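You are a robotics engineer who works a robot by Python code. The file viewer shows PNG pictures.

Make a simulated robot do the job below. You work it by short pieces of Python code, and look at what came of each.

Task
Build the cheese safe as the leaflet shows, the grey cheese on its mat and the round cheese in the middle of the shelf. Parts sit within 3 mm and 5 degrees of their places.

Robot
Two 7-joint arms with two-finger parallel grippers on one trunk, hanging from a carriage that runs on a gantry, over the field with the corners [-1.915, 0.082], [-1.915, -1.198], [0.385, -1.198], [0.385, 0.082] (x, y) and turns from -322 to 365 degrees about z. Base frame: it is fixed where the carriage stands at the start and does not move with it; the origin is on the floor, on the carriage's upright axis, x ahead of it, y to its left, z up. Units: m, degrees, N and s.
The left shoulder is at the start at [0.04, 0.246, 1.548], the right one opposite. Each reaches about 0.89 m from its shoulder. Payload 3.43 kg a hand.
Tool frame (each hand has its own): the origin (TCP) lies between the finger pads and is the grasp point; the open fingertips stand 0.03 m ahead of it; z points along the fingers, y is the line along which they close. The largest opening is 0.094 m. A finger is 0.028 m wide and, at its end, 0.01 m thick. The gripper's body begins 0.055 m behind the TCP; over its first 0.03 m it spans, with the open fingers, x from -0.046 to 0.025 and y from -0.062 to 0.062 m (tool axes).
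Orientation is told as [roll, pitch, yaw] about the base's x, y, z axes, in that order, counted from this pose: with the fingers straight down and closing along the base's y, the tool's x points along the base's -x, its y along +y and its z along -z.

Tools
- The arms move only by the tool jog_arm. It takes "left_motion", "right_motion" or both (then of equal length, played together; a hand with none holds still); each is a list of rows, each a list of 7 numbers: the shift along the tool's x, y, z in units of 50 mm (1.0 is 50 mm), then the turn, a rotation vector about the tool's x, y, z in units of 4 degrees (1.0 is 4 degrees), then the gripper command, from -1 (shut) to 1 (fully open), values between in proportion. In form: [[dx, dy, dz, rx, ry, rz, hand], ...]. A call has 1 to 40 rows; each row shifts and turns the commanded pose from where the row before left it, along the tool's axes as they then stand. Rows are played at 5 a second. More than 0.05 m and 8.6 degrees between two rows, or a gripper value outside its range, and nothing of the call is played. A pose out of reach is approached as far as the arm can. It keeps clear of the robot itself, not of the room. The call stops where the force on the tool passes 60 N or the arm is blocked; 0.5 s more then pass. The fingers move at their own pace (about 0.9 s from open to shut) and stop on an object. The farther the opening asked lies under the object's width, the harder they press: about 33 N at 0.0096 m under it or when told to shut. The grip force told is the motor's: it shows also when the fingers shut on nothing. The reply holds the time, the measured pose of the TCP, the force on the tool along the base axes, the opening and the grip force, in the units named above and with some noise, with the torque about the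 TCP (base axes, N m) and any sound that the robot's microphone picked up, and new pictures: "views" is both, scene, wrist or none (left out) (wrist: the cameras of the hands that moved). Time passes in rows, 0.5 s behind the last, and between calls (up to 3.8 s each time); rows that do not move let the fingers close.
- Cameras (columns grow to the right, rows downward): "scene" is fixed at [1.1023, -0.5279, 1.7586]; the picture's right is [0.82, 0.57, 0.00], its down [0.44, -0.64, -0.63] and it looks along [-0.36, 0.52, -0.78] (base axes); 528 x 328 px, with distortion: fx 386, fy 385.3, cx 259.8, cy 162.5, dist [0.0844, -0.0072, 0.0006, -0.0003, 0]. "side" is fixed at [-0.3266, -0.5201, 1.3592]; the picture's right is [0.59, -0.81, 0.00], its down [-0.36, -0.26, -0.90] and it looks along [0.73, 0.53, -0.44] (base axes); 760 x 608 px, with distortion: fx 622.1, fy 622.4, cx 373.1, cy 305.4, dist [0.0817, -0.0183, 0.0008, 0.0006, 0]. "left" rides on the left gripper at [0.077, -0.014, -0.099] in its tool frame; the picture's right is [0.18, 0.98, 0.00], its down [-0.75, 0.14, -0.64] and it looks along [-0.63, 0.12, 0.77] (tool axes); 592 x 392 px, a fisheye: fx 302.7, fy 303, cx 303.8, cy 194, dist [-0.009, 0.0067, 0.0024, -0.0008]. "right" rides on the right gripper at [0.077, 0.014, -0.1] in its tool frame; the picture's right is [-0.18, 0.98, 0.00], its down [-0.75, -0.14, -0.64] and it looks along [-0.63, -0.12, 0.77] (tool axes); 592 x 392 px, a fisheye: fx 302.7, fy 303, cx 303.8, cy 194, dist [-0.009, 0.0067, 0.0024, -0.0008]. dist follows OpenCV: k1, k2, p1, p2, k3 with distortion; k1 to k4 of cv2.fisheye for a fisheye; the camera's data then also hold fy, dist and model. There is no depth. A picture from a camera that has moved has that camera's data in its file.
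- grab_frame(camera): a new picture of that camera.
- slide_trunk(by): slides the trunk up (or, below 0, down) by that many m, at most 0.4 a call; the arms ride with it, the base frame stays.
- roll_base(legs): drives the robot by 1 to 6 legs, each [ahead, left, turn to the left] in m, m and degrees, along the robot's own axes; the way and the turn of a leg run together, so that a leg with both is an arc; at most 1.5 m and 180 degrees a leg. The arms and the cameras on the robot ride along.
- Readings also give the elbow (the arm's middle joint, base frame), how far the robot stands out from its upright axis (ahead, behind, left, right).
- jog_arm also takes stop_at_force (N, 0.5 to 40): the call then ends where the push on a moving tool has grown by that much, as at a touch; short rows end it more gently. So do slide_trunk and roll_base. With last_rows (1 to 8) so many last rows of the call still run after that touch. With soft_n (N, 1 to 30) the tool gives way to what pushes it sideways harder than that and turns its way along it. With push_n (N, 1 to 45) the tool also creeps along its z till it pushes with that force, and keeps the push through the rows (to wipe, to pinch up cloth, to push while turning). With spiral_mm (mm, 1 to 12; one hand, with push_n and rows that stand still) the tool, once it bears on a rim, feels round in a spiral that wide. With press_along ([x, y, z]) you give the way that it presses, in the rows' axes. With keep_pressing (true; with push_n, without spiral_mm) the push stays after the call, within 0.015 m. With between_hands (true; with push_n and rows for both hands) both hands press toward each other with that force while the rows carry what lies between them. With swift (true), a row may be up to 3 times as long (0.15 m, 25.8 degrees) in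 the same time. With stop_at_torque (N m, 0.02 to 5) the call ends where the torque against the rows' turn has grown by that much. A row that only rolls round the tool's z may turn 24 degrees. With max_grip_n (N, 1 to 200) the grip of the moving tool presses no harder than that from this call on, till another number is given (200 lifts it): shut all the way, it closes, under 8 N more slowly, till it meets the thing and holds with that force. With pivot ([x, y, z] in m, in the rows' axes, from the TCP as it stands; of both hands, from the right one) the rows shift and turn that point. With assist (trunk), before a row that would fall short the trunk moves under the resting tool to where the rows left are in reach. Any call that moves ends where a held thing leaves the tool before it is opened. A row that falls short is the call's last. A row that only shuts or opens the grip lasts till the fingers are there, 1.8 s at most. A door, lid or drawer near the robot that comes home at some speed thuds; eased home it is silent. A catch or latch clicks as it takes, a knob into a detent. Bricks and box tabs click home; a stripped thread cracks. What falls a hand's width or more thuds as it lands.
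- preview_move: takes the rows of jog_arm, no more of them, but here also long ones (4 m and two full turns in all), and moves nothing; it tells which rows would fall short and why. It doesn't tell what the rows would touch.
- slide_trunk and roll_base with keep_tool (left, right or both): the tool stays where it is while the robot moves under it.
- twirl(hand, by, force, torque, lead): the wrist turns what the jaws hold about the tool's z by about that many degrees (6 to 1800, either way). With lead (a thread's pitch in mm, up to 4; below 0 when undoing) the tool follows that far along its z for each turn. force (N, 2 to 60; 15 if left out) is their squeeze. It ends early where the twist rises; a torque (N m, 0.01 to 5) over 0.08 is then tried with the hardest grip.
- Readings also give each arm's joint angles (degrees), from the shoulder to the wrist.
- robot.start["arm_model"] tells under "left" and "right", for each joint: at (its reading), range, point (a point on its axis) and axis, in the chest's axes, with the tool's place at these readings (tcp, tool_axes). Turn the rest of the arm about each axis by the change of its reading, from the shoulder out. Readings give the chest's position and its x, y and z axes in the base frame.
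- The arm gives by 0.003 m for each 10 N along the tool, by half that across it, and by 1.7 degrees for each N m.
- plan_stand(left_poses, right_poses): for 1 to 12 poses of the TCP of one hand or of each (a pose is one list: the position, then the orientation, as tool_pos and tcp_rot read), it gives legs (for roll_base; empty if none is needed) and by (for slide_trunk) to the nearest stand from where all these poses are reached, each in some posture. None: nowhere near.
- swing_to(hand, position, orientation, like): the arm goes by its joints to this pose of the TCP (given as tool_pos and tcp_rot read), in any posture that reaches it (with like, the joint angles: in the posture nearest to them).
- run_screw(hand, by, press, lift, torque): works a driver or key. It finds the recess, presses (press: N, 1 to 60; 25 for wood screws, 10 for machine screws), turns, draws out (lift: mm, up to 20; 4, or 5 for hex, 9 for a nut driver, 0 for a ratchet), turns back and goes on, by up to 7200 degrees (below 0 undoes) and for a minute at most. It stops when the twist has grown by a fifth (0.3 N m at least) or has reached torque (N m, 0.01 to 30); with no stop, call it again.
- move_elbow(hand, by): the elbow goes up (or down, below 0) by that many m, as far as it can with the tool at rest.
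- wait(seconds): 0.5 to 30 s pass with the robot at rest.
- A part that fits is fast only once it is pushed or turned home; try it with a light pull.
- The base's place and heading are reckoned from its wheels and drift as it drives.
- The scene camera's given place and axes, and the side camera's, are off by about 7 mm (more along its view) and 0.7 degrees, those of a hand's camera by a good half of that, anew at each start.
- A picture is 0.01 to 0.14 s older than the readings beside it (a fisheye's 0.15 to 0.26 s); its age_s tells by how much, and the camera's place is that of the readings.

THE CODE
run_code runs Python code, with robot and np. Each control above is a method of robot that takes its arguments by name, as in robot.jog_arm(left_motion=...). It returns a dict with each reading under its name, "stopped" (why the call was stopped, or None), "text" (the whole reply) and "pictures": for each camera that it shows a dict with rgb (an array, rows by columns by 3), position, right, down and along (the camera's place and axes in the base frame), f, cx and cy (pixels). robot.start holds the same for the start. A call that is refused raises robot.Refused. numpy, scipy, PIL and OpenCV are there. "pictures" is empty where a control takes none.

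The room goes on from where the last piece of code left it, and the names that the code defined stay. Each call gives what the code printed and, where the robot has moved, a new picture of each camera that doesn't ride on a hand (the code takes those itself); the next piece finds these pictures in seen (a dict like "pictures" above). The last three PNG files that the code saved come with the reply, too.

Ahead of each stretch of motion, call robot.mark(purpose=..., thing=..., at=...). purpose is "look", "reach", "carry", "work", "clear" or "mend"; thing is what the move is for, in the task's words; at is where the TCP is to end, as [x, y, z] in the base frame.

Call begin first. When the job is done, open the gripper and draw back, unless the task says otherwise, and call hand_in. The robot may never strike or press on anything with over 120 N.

Request:
begin()

```text
The code runs in /workdir/runs/start0.
clock: 0.0
left_tool_pos: [0.5881, 0.2599, 1.1391]
left_tcp_rot: [0.0, 0.0, 0.0]
left_ft_force: [0.1, 0.7, -0.7]
left_wrist_torque: [-0.03, 0.01, 0.01]
left_opening: 0.0938
left_grip_force: 0.0
left_joint angles: [30.3, -2.3, 10.8, 74.3, -28.6, -105.6, 19.4]
left_elbow: [0.2404, 0.2383, 1.273]
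right_tool_pos: [0.5745, -0.2465, 1.0792]
right_tcp_rot: [0.0, 0.0, 0.0]
right_ft_force: [0.0, 0.4, -0.3]
right_wrist_torque: [0.01, 0.0, 0.01]
right_opening: 0.0941
right_grip_force: 0.1
right_joint angles: [25.2, 0.0, -0.3, 72.0, 1.0, -97.3, -0.8]
right_elbow: [0.2121, -0.2466, 1.254]
trunk travel left (down, up): [-0.781, 0.0]
robot x, y, heading: [-0.0017, 0.0049, -0.1]
stands out: [0.636, 0.094, 0.335, 0.308]
chest position: [0.0005, 0.0, 1.5471]
chest axes: [[1.0, 0.0, 0.0], [0.0, 1.0, 0.0], [0.0, 0.0, 1.0]]
at 0 s; pictures: scene, side
```

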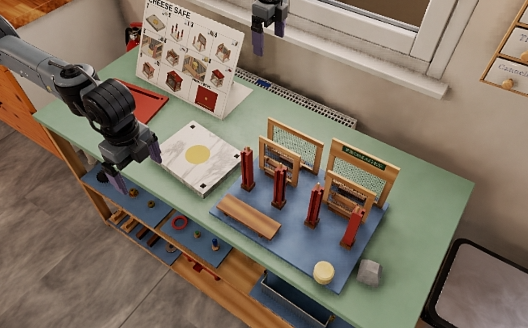

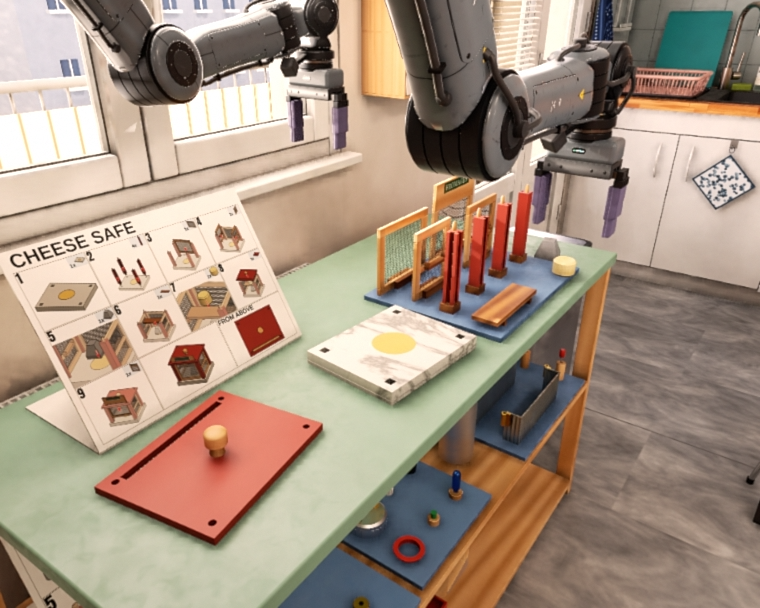

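```python
from PIL import Image
import cv2, json
print(robot.start.keys())
for k,v in robot.start.items():
    if k not in('pictures','text'): print(k,v)
P={}
for c in ['scene','side','left','right']:
    r=robot.grab_frame(camera=c)
    P[c]=r['pictures'][c]
    print(c,{k:v for k,v in P[c].items() if k!='rgb'})
def save(img,name,box=None,s=1):
    im=Image.fromarray(img)
    if box: im=im.crop(box)
    if s!=1: im=im.resize((int(im.width*s),int(im.height*s)),Image.LANCZOS)
    im.save(name)
save(P['side']['rgb'],'a.png',(0,180,310,460),4)
save(P['left']['rgb'],'b.png',None,2)
save(P['right']['rgb'],'c.png',None,2)
```

```text
dict_keys(['stopped', 'text', 'clock', 'left_tool_pos', 'left_tcp_rot', 'left_ft_force', 'left_wrist_torque', 'left_opening', 'left_grip_force', 'left_joint angles', 'left_elbow', 'right_tool_pos', 'right_tcp_rot', 'right_ft_force', 'right_wrist_torque', 'right_opening', 'right_grip_force', 'right_joint angles', 'right_elbow', 'trunk travel left (down, up)', 'robot x, y, heading', 'stands out', 'chest position', 'chest axes', 'pictures', 'arm_model'])
stopped None
clock 0.0
left_tool_pos [0.5881, 0.2599, 1.1391]
left_tcp_rot [0.0, 0.0, 0.0]
left_ft_force [0.1, 0.7, -0.7]
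left_wrist_torque [-0.03, 0.01, 0.01]
left_opening 0.0938
left_grip_force 0.0
left_joint angles [30.3, -2.3, 10.8, 74.3, -28.6, -105.6, 19.4]
left_elbow [0.2404, 0.2383, 1.273]
right_tool_pos [0.5745, -0.2465, 1.0792]
right_tcp_rot [0.0, 0.0, 0.0]
right_ft_force [0.0, 0.4, -0.3]
right_wrist_torque [0.01, 0.0, 0.01]
right_opening 0.0941
right_grip_force 0.1
right_joint angles [25.2, 0.0, -0.3, 72.0, 1.0, -97.3, -0.8]
right_elbow [0.2121, -0.2466, 1.254]
trunk travel left (down, up) [-0.781, 0.0]
robot x, y, heading [-0.0017, 0.0049, -0.1]
stands out [0.636, 0.094, 0.335, 0.308]
chest position [0.0005, 0.0, 1.5471]
chest axes [[1.0, 0.0, 0.0], [0.0, 1.0, 0.0], [0.0, 0.0, 1.0]]
arm_model {'left': {'at': [30.29, -2.31, 10.83, 74.27, -28.57, -105.63, 19.42], 'range': [[-66.0, 170.0], [-23.0, 147.0], [-147.0, 147.0], [2.0, 144.0], [-84.0, 84.0], [-115.0, 115.0], [-172.0, 172.0]], 'point': [[0.04, 0.1732, 0.0], [0.04, 0.2462, 0.0], [0.0912, 0.2421, -0.0877], [0.2374, 0.2384, -0.277], [0.5161, 0.2837, -0.2402], [0.5871, 0.2586, -0.2191], [0.5871, 0.2586, -0.2741]], 'axis': [[0.0, -1.0, 0.0], [0.8635, 0.0, 0.5043], [-0.5039, 0.0403, 0.8628], [0.1423, -0.9814, 0.1289], [-0.2541, 0.0896, 0.963], [-0.3326, -0.9431, 0.0], [0.0, 0.0, 1.0]], 'slides': [False, False, False, False, False, False, False], 'tcp': [0.5871, 0.2586, -0.4091], 'tool_axes': [[-1.0, 0.0001, 0.0], [0.0001, 1.0, 0.0], [0.0, 0.0, -1.0]]}, 'right': {'at': [25.21, 0.01, -0.28, 72.04, 1.04, -97.25, -0.78], 'range': [[-66.0, 170.0], [-23.0, 147.0], [-147.0, 147.0], [2.0, 144.0], [-84.0, 84.0], [-115.0, 115.0], [-172.0, 172.0]], 'point': [[0.04, -0.1732, 0.0], [0.04, -0.2462, 0.0], [0.0833, -0.2462, -0.0919], [0.2126, -0.2461, -0.2932], [0.4973, -0.2449, -0.2885], [0.5749, -0.2459, -0.2786], [0.5749, -0.2459, -0.3336]],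 'axis': [[0.0, -1.0, 0.0], [-0.9047, 0.0, -0.426], [0.426, -0.0002, -0.9047], [0.0043, -1.0, 0.0023], [0.1262, -0.0017, -0.992], [-0.0137, -0.9999, 0.0], [0.0, 0.0, -1.0]], 'slides': [False, False, False, False, False, False, False], 'tcp': [0.5749, -0.2459, -0.4686], 'tool_axes': [[-1.0, 0.0001, 0.0], [0.0001, 1.0, 0.0], [0.0, 0.0, -1.0]]}}
scene {'position': array([ 1.1023, -0.5279,  1.7586]), 'right': array([0.8224, 0.5689, 0.    ]), 'down': array([ 0.4426, -0.6399, -0.6282]), 'along': array([-0.3574,  0.5166, -0.7781]), 'f': 386.0, 'cx': 259.8, 'cy': 162.5, 'fy': 385.3, 'dist': array([ 0.0844, -0.0072,  0.0006, -0.0003,  0.    ]), 'model': 'radial', 'age_s': 0.045}
side {'position': array([-0.3266, -0.5201,  1.3592]), 'right': array([ 0.5868, -0.8098,  0.    ]), 'down': array([-0.357 , -0.2587, -0.8976]), 'along': array([ 0.7268,  0.5267, -0.4409]), 'f': 622.1, 'cx': 373.1, 'cy': 305.4, 'fy': 622.4, 'dist': array([ 0.0817, -0.0183,  0.0008,  0.0006,  0.    ]), 'model': 'radial', 'age_s': 0.029}
left {'position': array([0.5089, 0.2443, 1.2397]), 'right': array([-1.835e-01,  9.830e-01,  2.000e-04]), 'down': array([0.7532, 0.1405, 0.6426]), 'along': array([ 0.6317,  0.118 , -0.7662]), 'f': 302.7, 'cx': 303.8, 'cy': 194.0, 'fy': 303.0, 'dist': array([-0.009 ,  0.0067,  0.0024, -0.0008]), 'model': 'fisheye', 'age_s': 0.194}
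right {'position': array([ 0.498 , -0.2307,  1.1799]), 'right': array([ 1.846e-01,  9.828e-01, -3.000e-04]), 'down': array([ 0.7534, -0.1413,  0.6422]), 'along': array([ 0.6311, -0.1187, -0.7666]), 'f': 302.7, 'cx': 303.8, 'cy': 194.0, 'fy': 303.0, 'dist': array([-0.009 ,  0.0067,  0.0024, -0.0008]), 'model': 'fisheye', 'age_s': 0.219}
at 0 s; pictures: a.png, b.png, c.png
```

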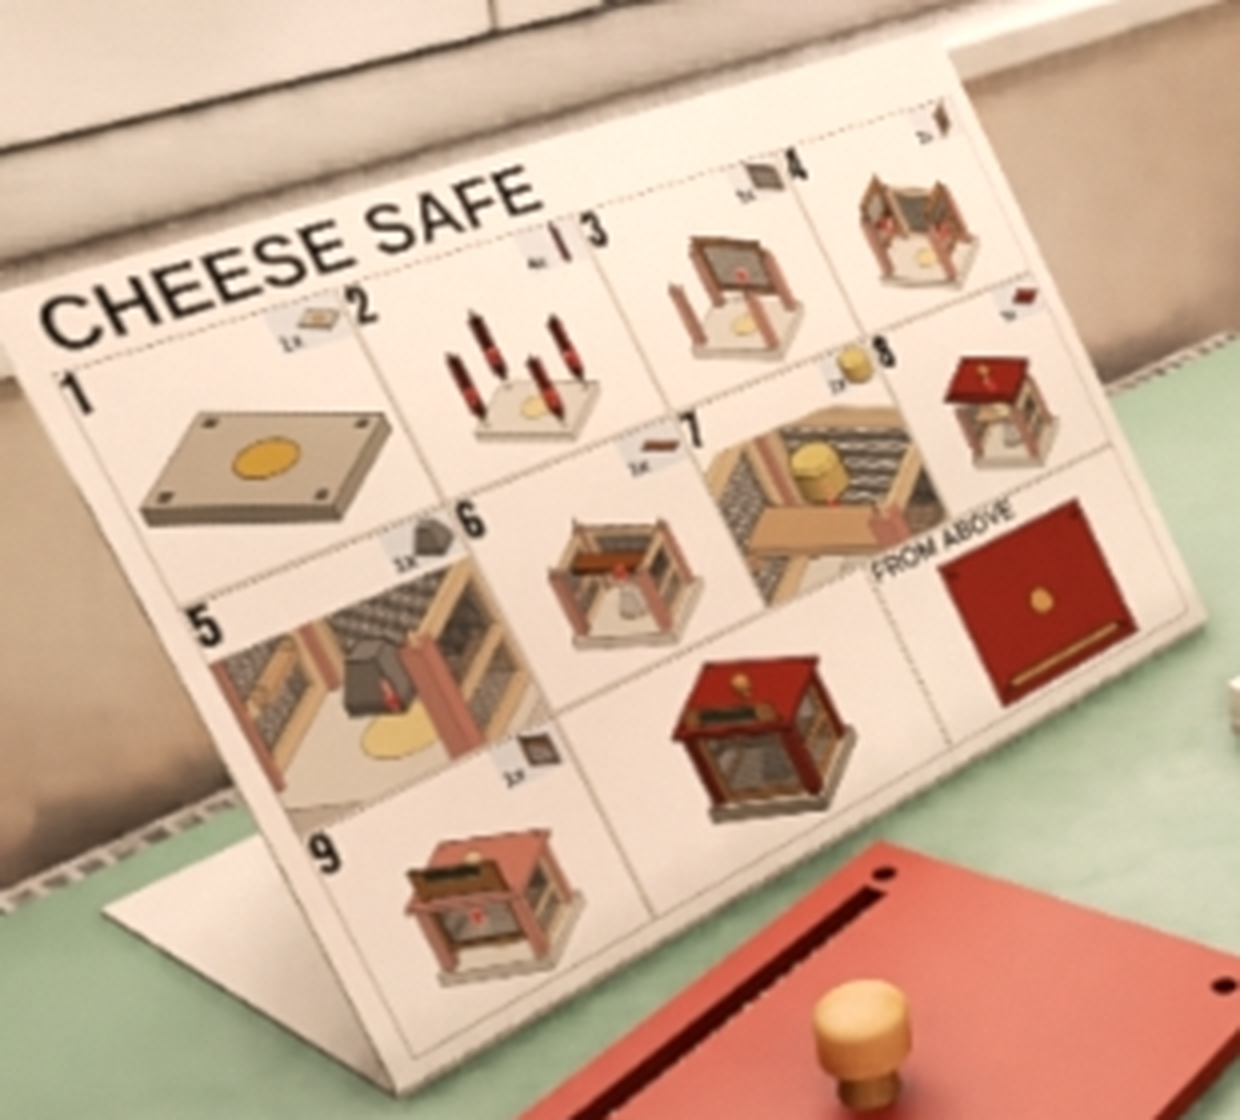

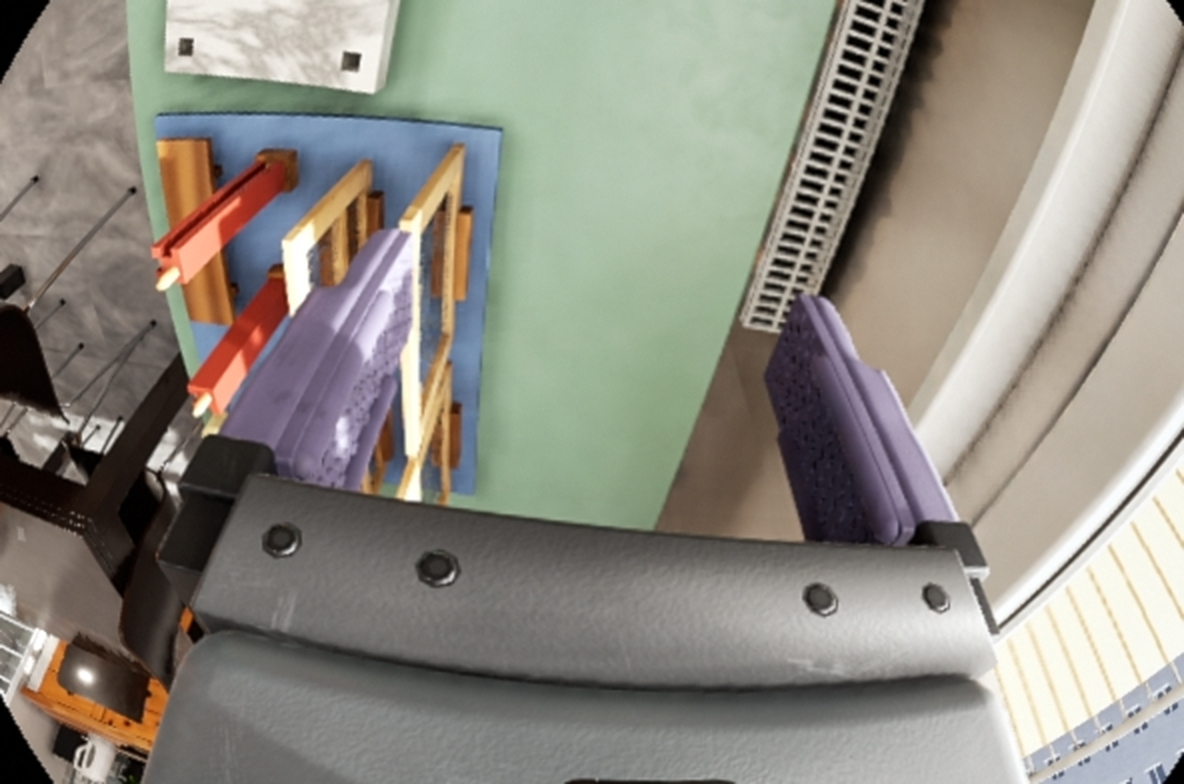

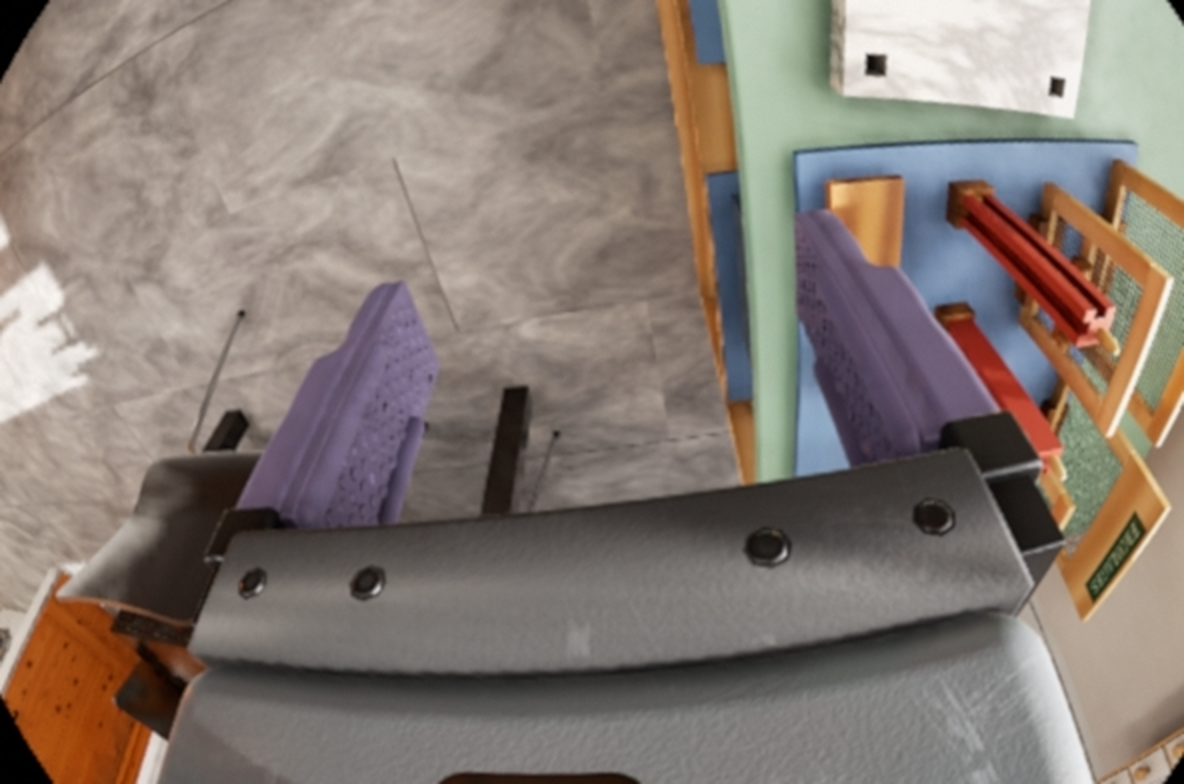

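```python
def avg(c,n=8):
    ims=[]
    for i in range(n):
        r=robot.grab_frame(camera=c); p=r['pictures'][c]; ims.append(p['rgb'].astype(np.float32))
    p=dict(p); p['rgb']=np.clip(np.mean(ims,0)+.5,0,255).astype(np.uint8); return p
for c in ['scene','side','left','right']: P[c]=avg(c)
print(robot.grab_frame(camera='side')['text'])
P0=dict(P)
save(P['side']['rgb'],'a.png',(340,160,620,360),5)
save(P['scene']['rgb'],'b.png',(190,100,410,310),6)
save(P['scene']['rgb'],'c.png',(120,0,260,130),8)
```

```text
taken
at 0 s; pictures: a.png, b.png, c.png
```

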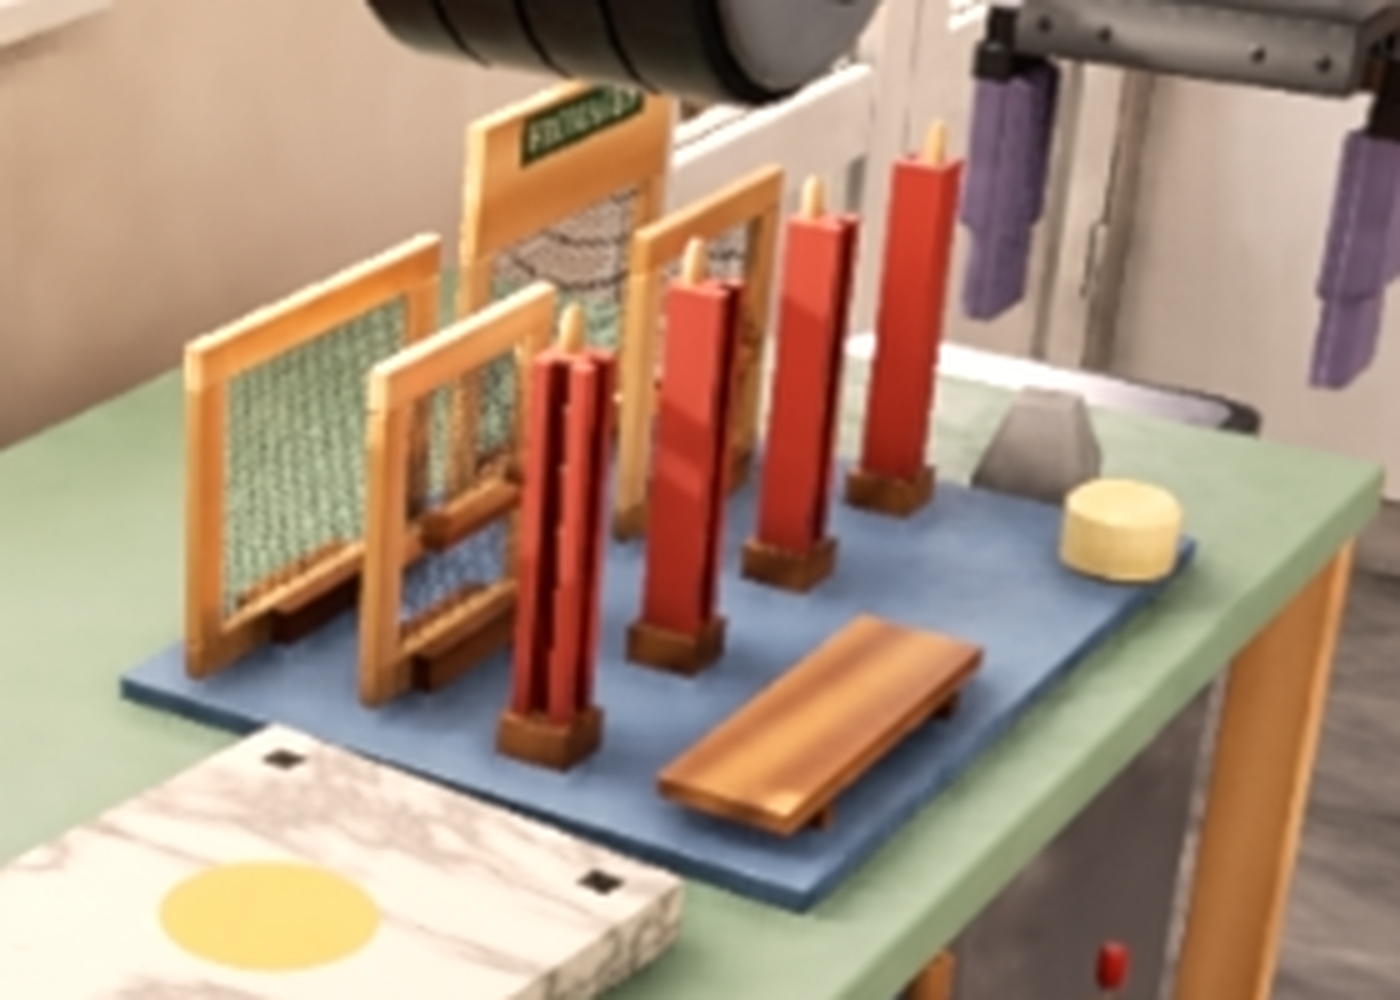

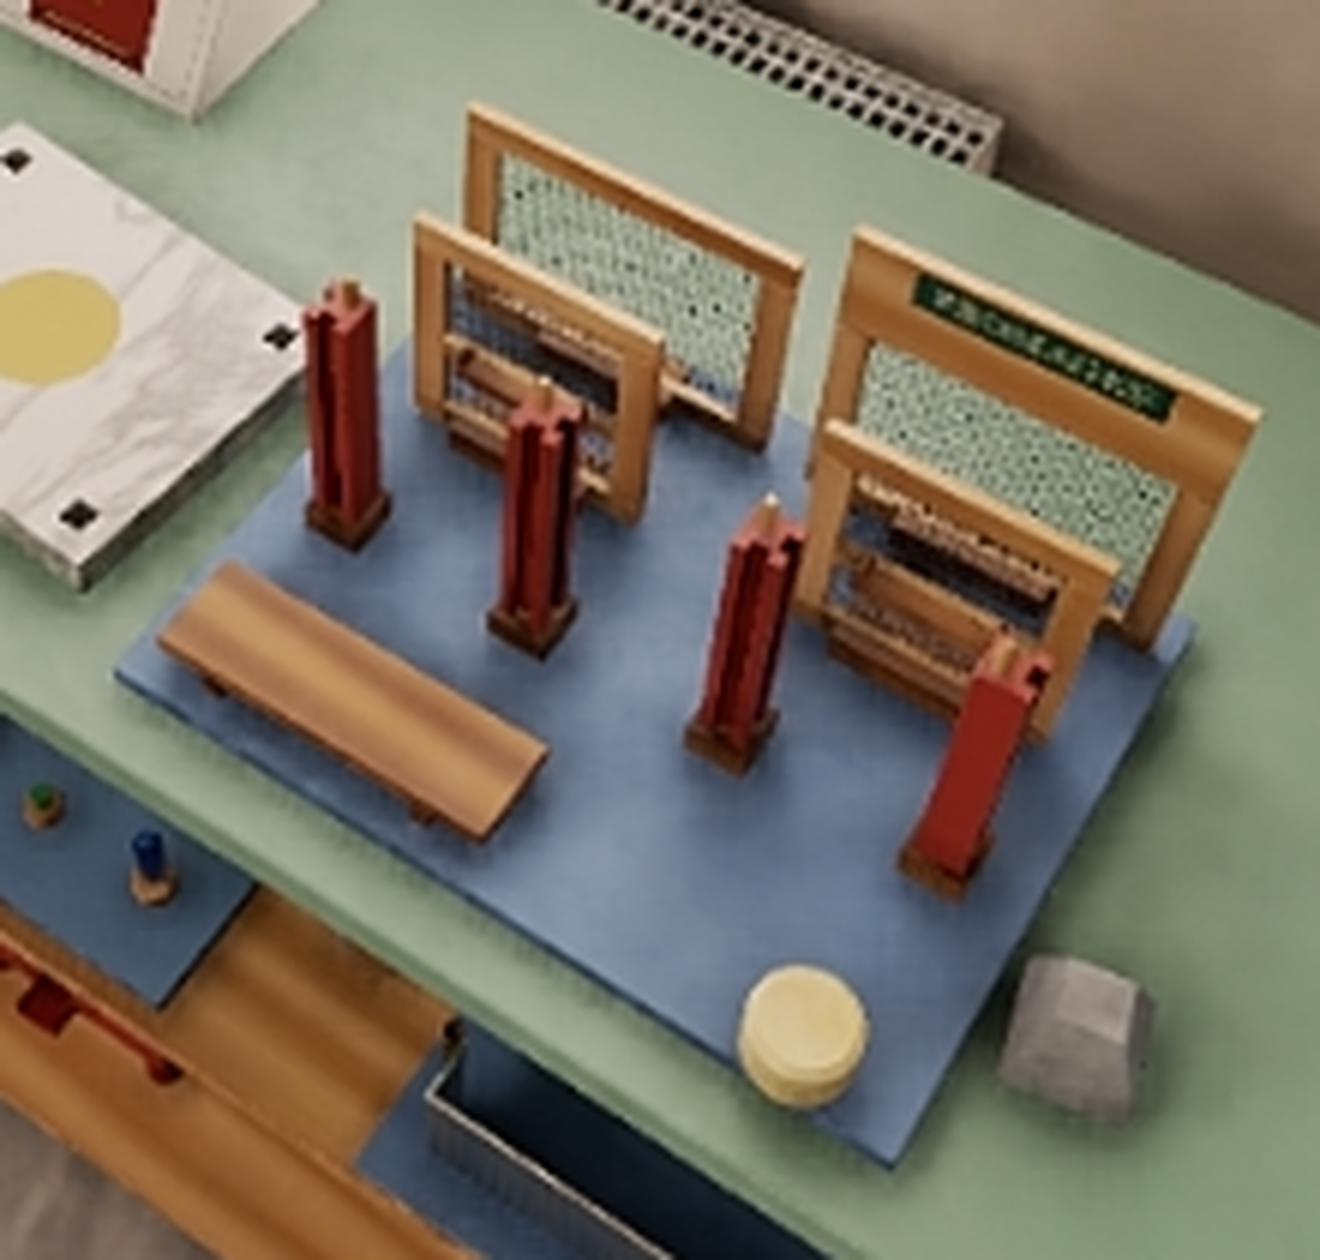

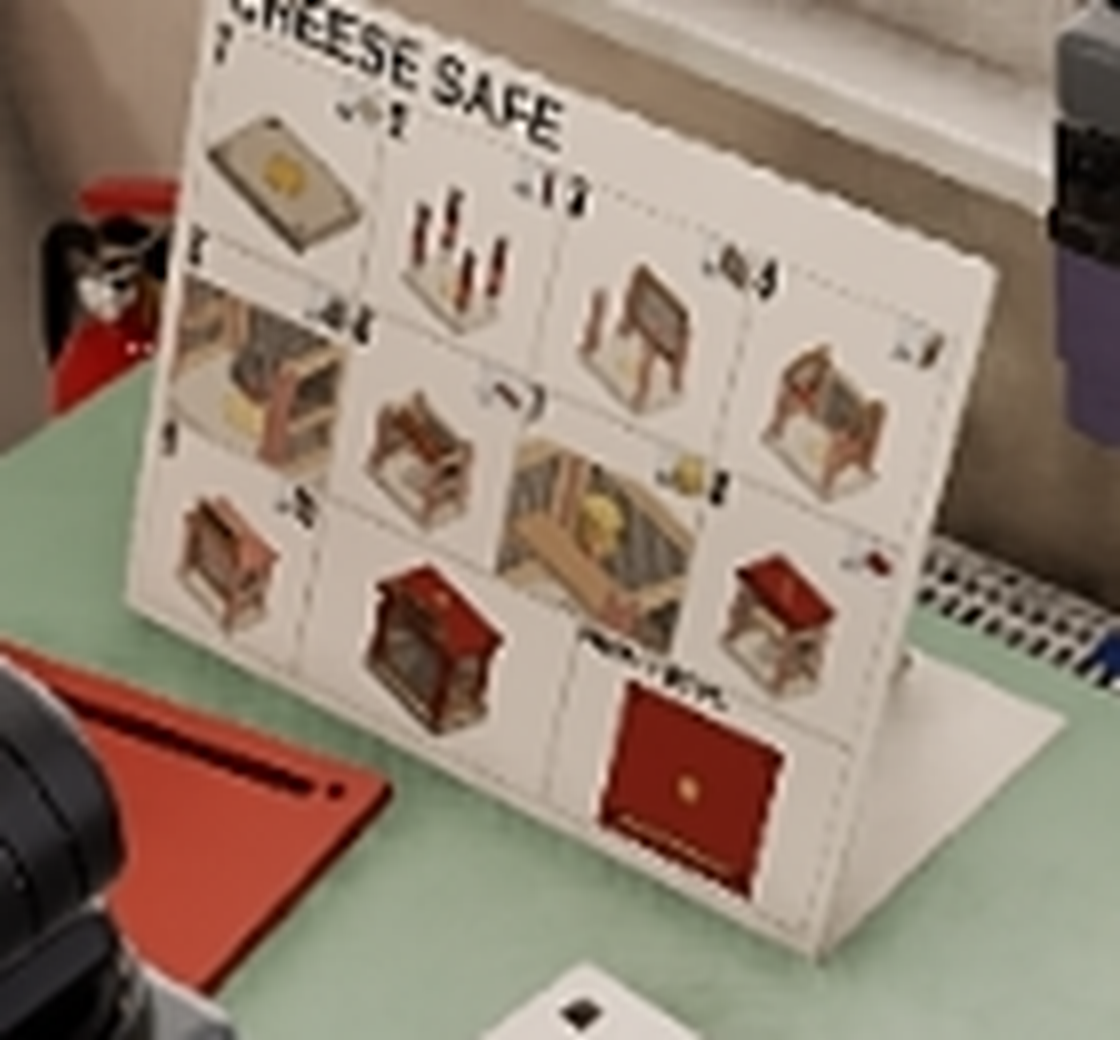

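```python
lib = r'''
import numpy as np, cv2
from PIL import Image, ImageDraw
from scipy.spatial.transform import Rotation as Rot
def K(p): return np.array([[p['f'],0,p['cx']],[0,p.get('fy',p['f']),p['cy']],[0,0,1.]])
def Rc(p):
    R=np.array([p['right'],p['down'],p['along']],float).T
    u,s,vt=np.linalg.svd(R); return u@vt
def rays(p,uv):
    uv=np.array(uv,float).reshape(-1,1,2)
    if p['model']=='fisheye': n=cv2.fisheye.undistortPoints(uv,K(p),np.array(p['dist'],float))
    else: n=cv2.undistortPoints(uv,K(p),np.array(p['dist'],float))
    n=n.reshape(-1,2); d=np.c_[n,np.ones(len(n))]@Rc(p).T
    return d/np.linalg.norm(d,axis=1)[:,None]
def proj(p,X):
    X=np.array(X,float).reshape(-1,3); c=(X-p['position'])@Rc(p)
    D=np.array(p['dist'],float)
    if p['model']=='fisheye':
        r=np.hypot(c[:,0],c[:,1])+1e-12; th=np.arctan2(r,c[:,2])
        td=th*(1+D[0]*th**2+D[1]*th**4+D[2]*th**6+D[3]*th**8)
        x=c[:,0]/r*td; y=c[:,1]/r*td
    else:
        a=c[:,0]/c[:,2]; b=c[:,1]/c[:,2]; r2=a*a+b*b
        k=1+D[0]*r2+D[1]*r2**2+D[4]*r2**3
        x=a*k+2*D[2]*a*b+D[3]*(r2+2*a*a); y=b*k+D[2]*(r2+2*b*b)+2*D[3]*a*b
    return np.c_[p['f']*x+p['cx'],p.get('fy',p['f'])*y+p['cy']]
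def onz(p,uv,z):
    d=rays(p,uv); t=(z-p['position'][2])/d[:,2]; return p['position']+d*t[:,None]
def onplane(p,uv,p0,n):
    d=rays(p,uv); n=np.array(n,float); t=((np.array(p0)-p['position'])@n)/(d@n); return p['position']+d*t[:,None]
def tri(obs):
    A=np.zeros((3,3)); b=np.zeros(3); L=[]
    for p,uv in obs:
        d=rays(p,uv)[0]; M=np.eye(3)-np.outer(d,d); A+=M; b+=M@p['position']; L.append((M,p['position']))
    X=np.linalg.solve(A,b); return X,[round(float(np.linalg.norm(M@(X-o)))*1000,1) for M,o in L]
def zoom(p,name,box,s,pts=None,lines=None,grid=10,gamma=1.0):
    img=p['rgb']
    if gamma!=1: img=(255*(img/255.)**gamma).astype(np.uint8)
    im=Image.fromarray(img).crop(box); im=im.resize((int(im.width*s),int(im.height*s)),Image.BICUBIC)
    d=ImageDraw.Draw(im)
    f=lambda u,v:((u+.5-box[0])*s,(v+.5-box[1])*s)
    if grid:
        for u in range(-(-box[0]//grid)*grid,box[2],grid):
            x=f(u,0)[0]; d.line([x,0,x,8],fill=(0,255,255)); d.text((x+2,8),str(u),fill=(0,255,255))
            for v in range(-(-box[1]//grid)*grid,box[3],grid):
                y=f(0,v)[1]; d.rectangle([x-.6,y-.6,x+.6,y+.6],fill=(0,255,255))
        for v in range(-(-box[1]//grid)*grid,box[3],grid):
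            y=f(0,v)[1]; d.line([0,y,8,y],fill=(0,255,255)); d.text((10,y-5),str(v),fill=(0,255,255))
    if pts is not None:
        for u,v in proj(p,pts):
            x,y=f(u,v); d.line([x-5,y,x+5,y],fill=(0,255,0)); d.line([x,y-5,x,y+5],fill=(0,255,0))
    if lines is not None:
        for a,b in lines:
            q=proj(p,np.linspace(a,b,12)); d.line([f(u,v) for u,v in q],fill=(0,255,0))
    if name: im.save(name)
    return im
def ortho(p,z,xr,yr,res=0.0002):
    # top view: columns = +x, rows = -y
    xs=np.arange(xr[0],xr[1],res); ys=np.arange(yr[1],yr[0],-res)
    X,Y=np.meshgrid(xs,ys); uv=proj(p,np.c_[X.ravel(),Y.ravel(),np.full(X.size,z)]).astype(np.float32)
    return cv2.remap(p['rgb'],uv[:,0].reshape(X.shape),uv[:,1].reshape(X.shape),cv2.INTER_CUBIC)
'''
open('lib.py','w').write(lib); exec(lib)
p=P['side']
# leaflet rectify
c=np.array([[55/4,180+372/4],[950/4,180+95/4],[1188/4,180+612/4],[415/4,180+1058/4]])-.5
n=cv2.undistortPoints(c.reshape(-1,1,2),K(p),p['dist']).reshape(-1,2)
W,H=1600,1000
Hm=cv2.getPerspectiveTransform(np.float32([[20,20],[W-20,20],[W-20,H-20],[20,H-20]]),n.astype(np.float32))
U,V=np.meshgrid(np.arange(W),np.arange(H)); q=np.stack([U.ravel(),V.ravel(),np.ones(U.size)],1)@Hm.T; q/=q[:,2:]
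uv=proj(p,p['position']+q@Rc(p).T).astype(np.float32)
im=cv2.remap(p['rgb'],uv[:,0].reshape(H,W),uv[:,1].reshape(H,W),cv2.INTER_LANCZOS4)
save(im,'a.png')
zoom(P['side'],'b.png',(290,280,500,420),7)
zoom(P['scene'],'c.png',(150,110,260,210),11)
```

```text
at 0 s; pictures: a.png, b.png, c.png
```

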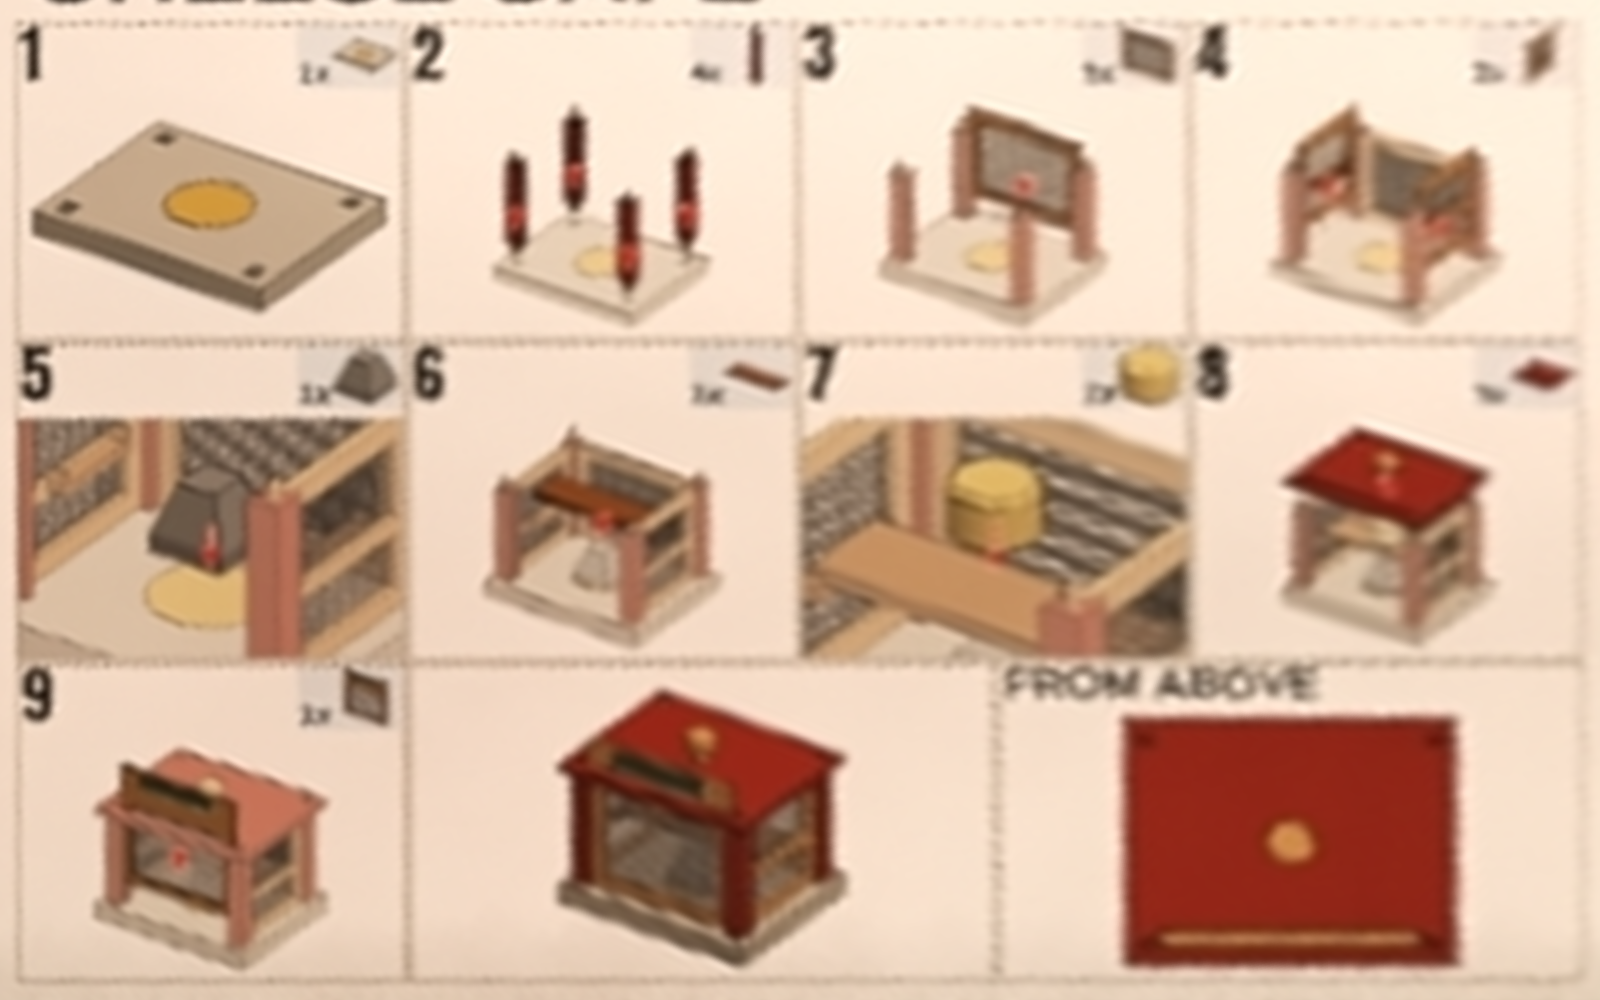

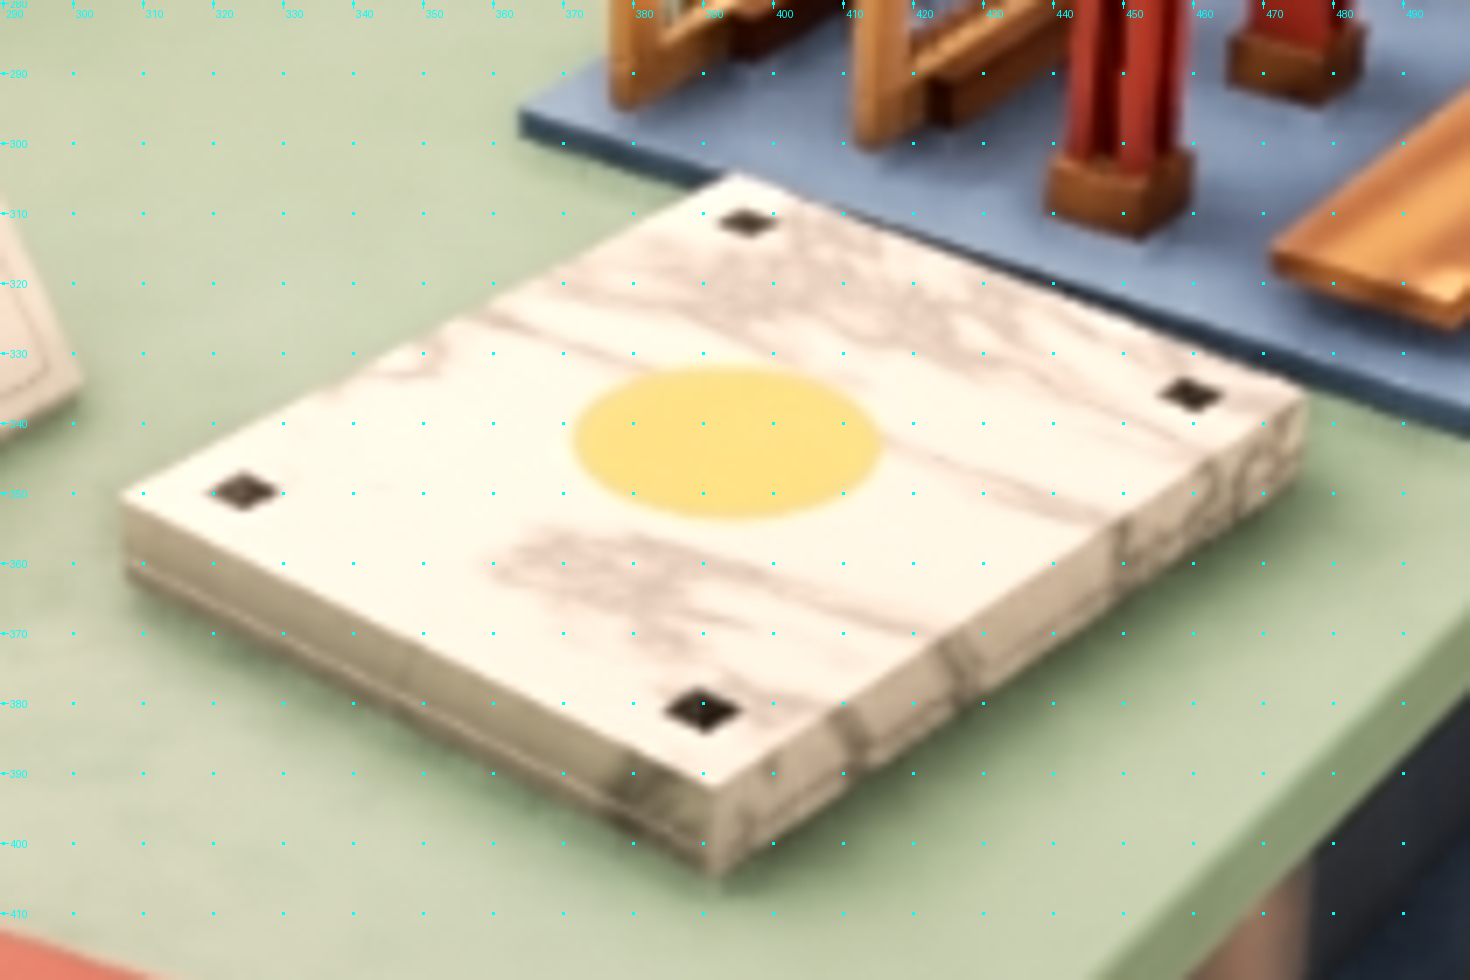

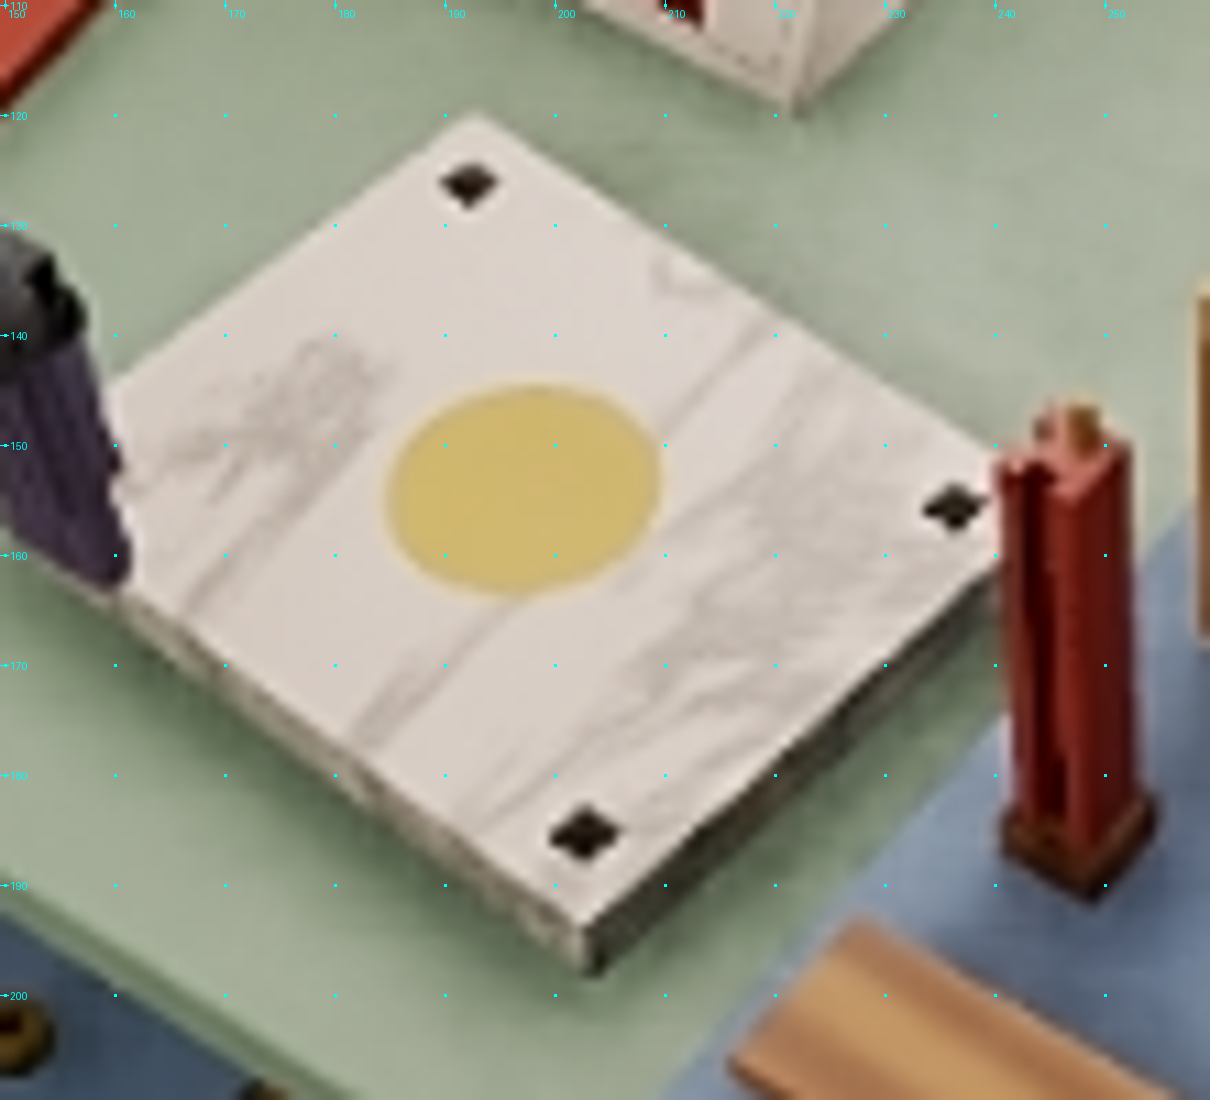

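```python
def blob(p,uv,r=6,dark=True):
    u,v=int(round(uv[0])),int(round(uv[1]))
    g=p['rgb'].astype(float).mean(2)[v-r:v+r+1,u-r:u+r+1]
    hi=np.percentile(g,70); lo=g.min()
    w=np.clip((hi-g)/(hi-lo)-.25,0,.5)
    Y,X=np.mgrid[-r:r+1,-r:r+1]
    return np.array([u+(w*X).sum()/w.sum(),v+(w*Y).sum()/w.sum()])
H={'NW':{'side':(324.3,349.7),'scene':(192.2,126.2)},
 'NE':{'side':(396.2,311.2),'scene':(236.2,155.7),'left':(175.5,30.5),'right':(528.2,43)},
 'SE':{'side':(459.5,335.8),'scene':(202.7,185.2),'left':(92.5,23.3),'right':(437.7,32.2)},
 'SW':{'side':(389.8,380.8)}}
for k,o in H.items():
    for c in o:
        if not(k=='NE' and c=='scene'): o[c]=blob(P[c],o[c],5 if c=='scene' else 7)
    if len(o)>1: print(k,o,tri([(P[c],uv) for c,uv in o.items()]))
    if len(o)>2: print('   hands',tri([(P[c],o[c]) for c in('left','right')]))
zoom(P['left'],'a.png',(60,0,270,260),5)
zoom(P['right'],'b.png',(390,0,592,240),6)
zoom(P['side'],'c.png',(80,380,340,560),5)
```

```text
NW {'side': array([324.1119223 , 349.98713537]), 'scene': array([192.12230829, 126.00216886])} (array([0.38592496, 0.10218065, 0.80994546]), [0.3, 0.3])
NE {'side': array([395.03372162, 308.19442052]), 'scene': (236.2, 155.7), 'left': array([175.05709379,  30.32700373]), 'right': array([527.87064433,  43.00380961])} (array([0.58962174, 0.07866176, 0.81360284]), [10.0, 1.3, 6.6, 7.1])
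   hands (array([0.59192175, 0.07256976, 0.81047013]), [3.1, 3.1])
SE {'side': array([461.65290064, 333.49037564]), 'scene': array([203.0144498, 185.7110967]), 'left': array([92.53380609, 23.15125322]), 'right': array([437.34931165,  32.17058991])} (array([ 0.57726923, -0.07155923,  0.81272076]), [6.1, 2.0, 4.8, 5.6])
   hands (array([ 0.57811448, -0.07621803,  0.81110223]), [3.4, 3.4])
at 0 s; pictures: a.png, b.png, c.png
```

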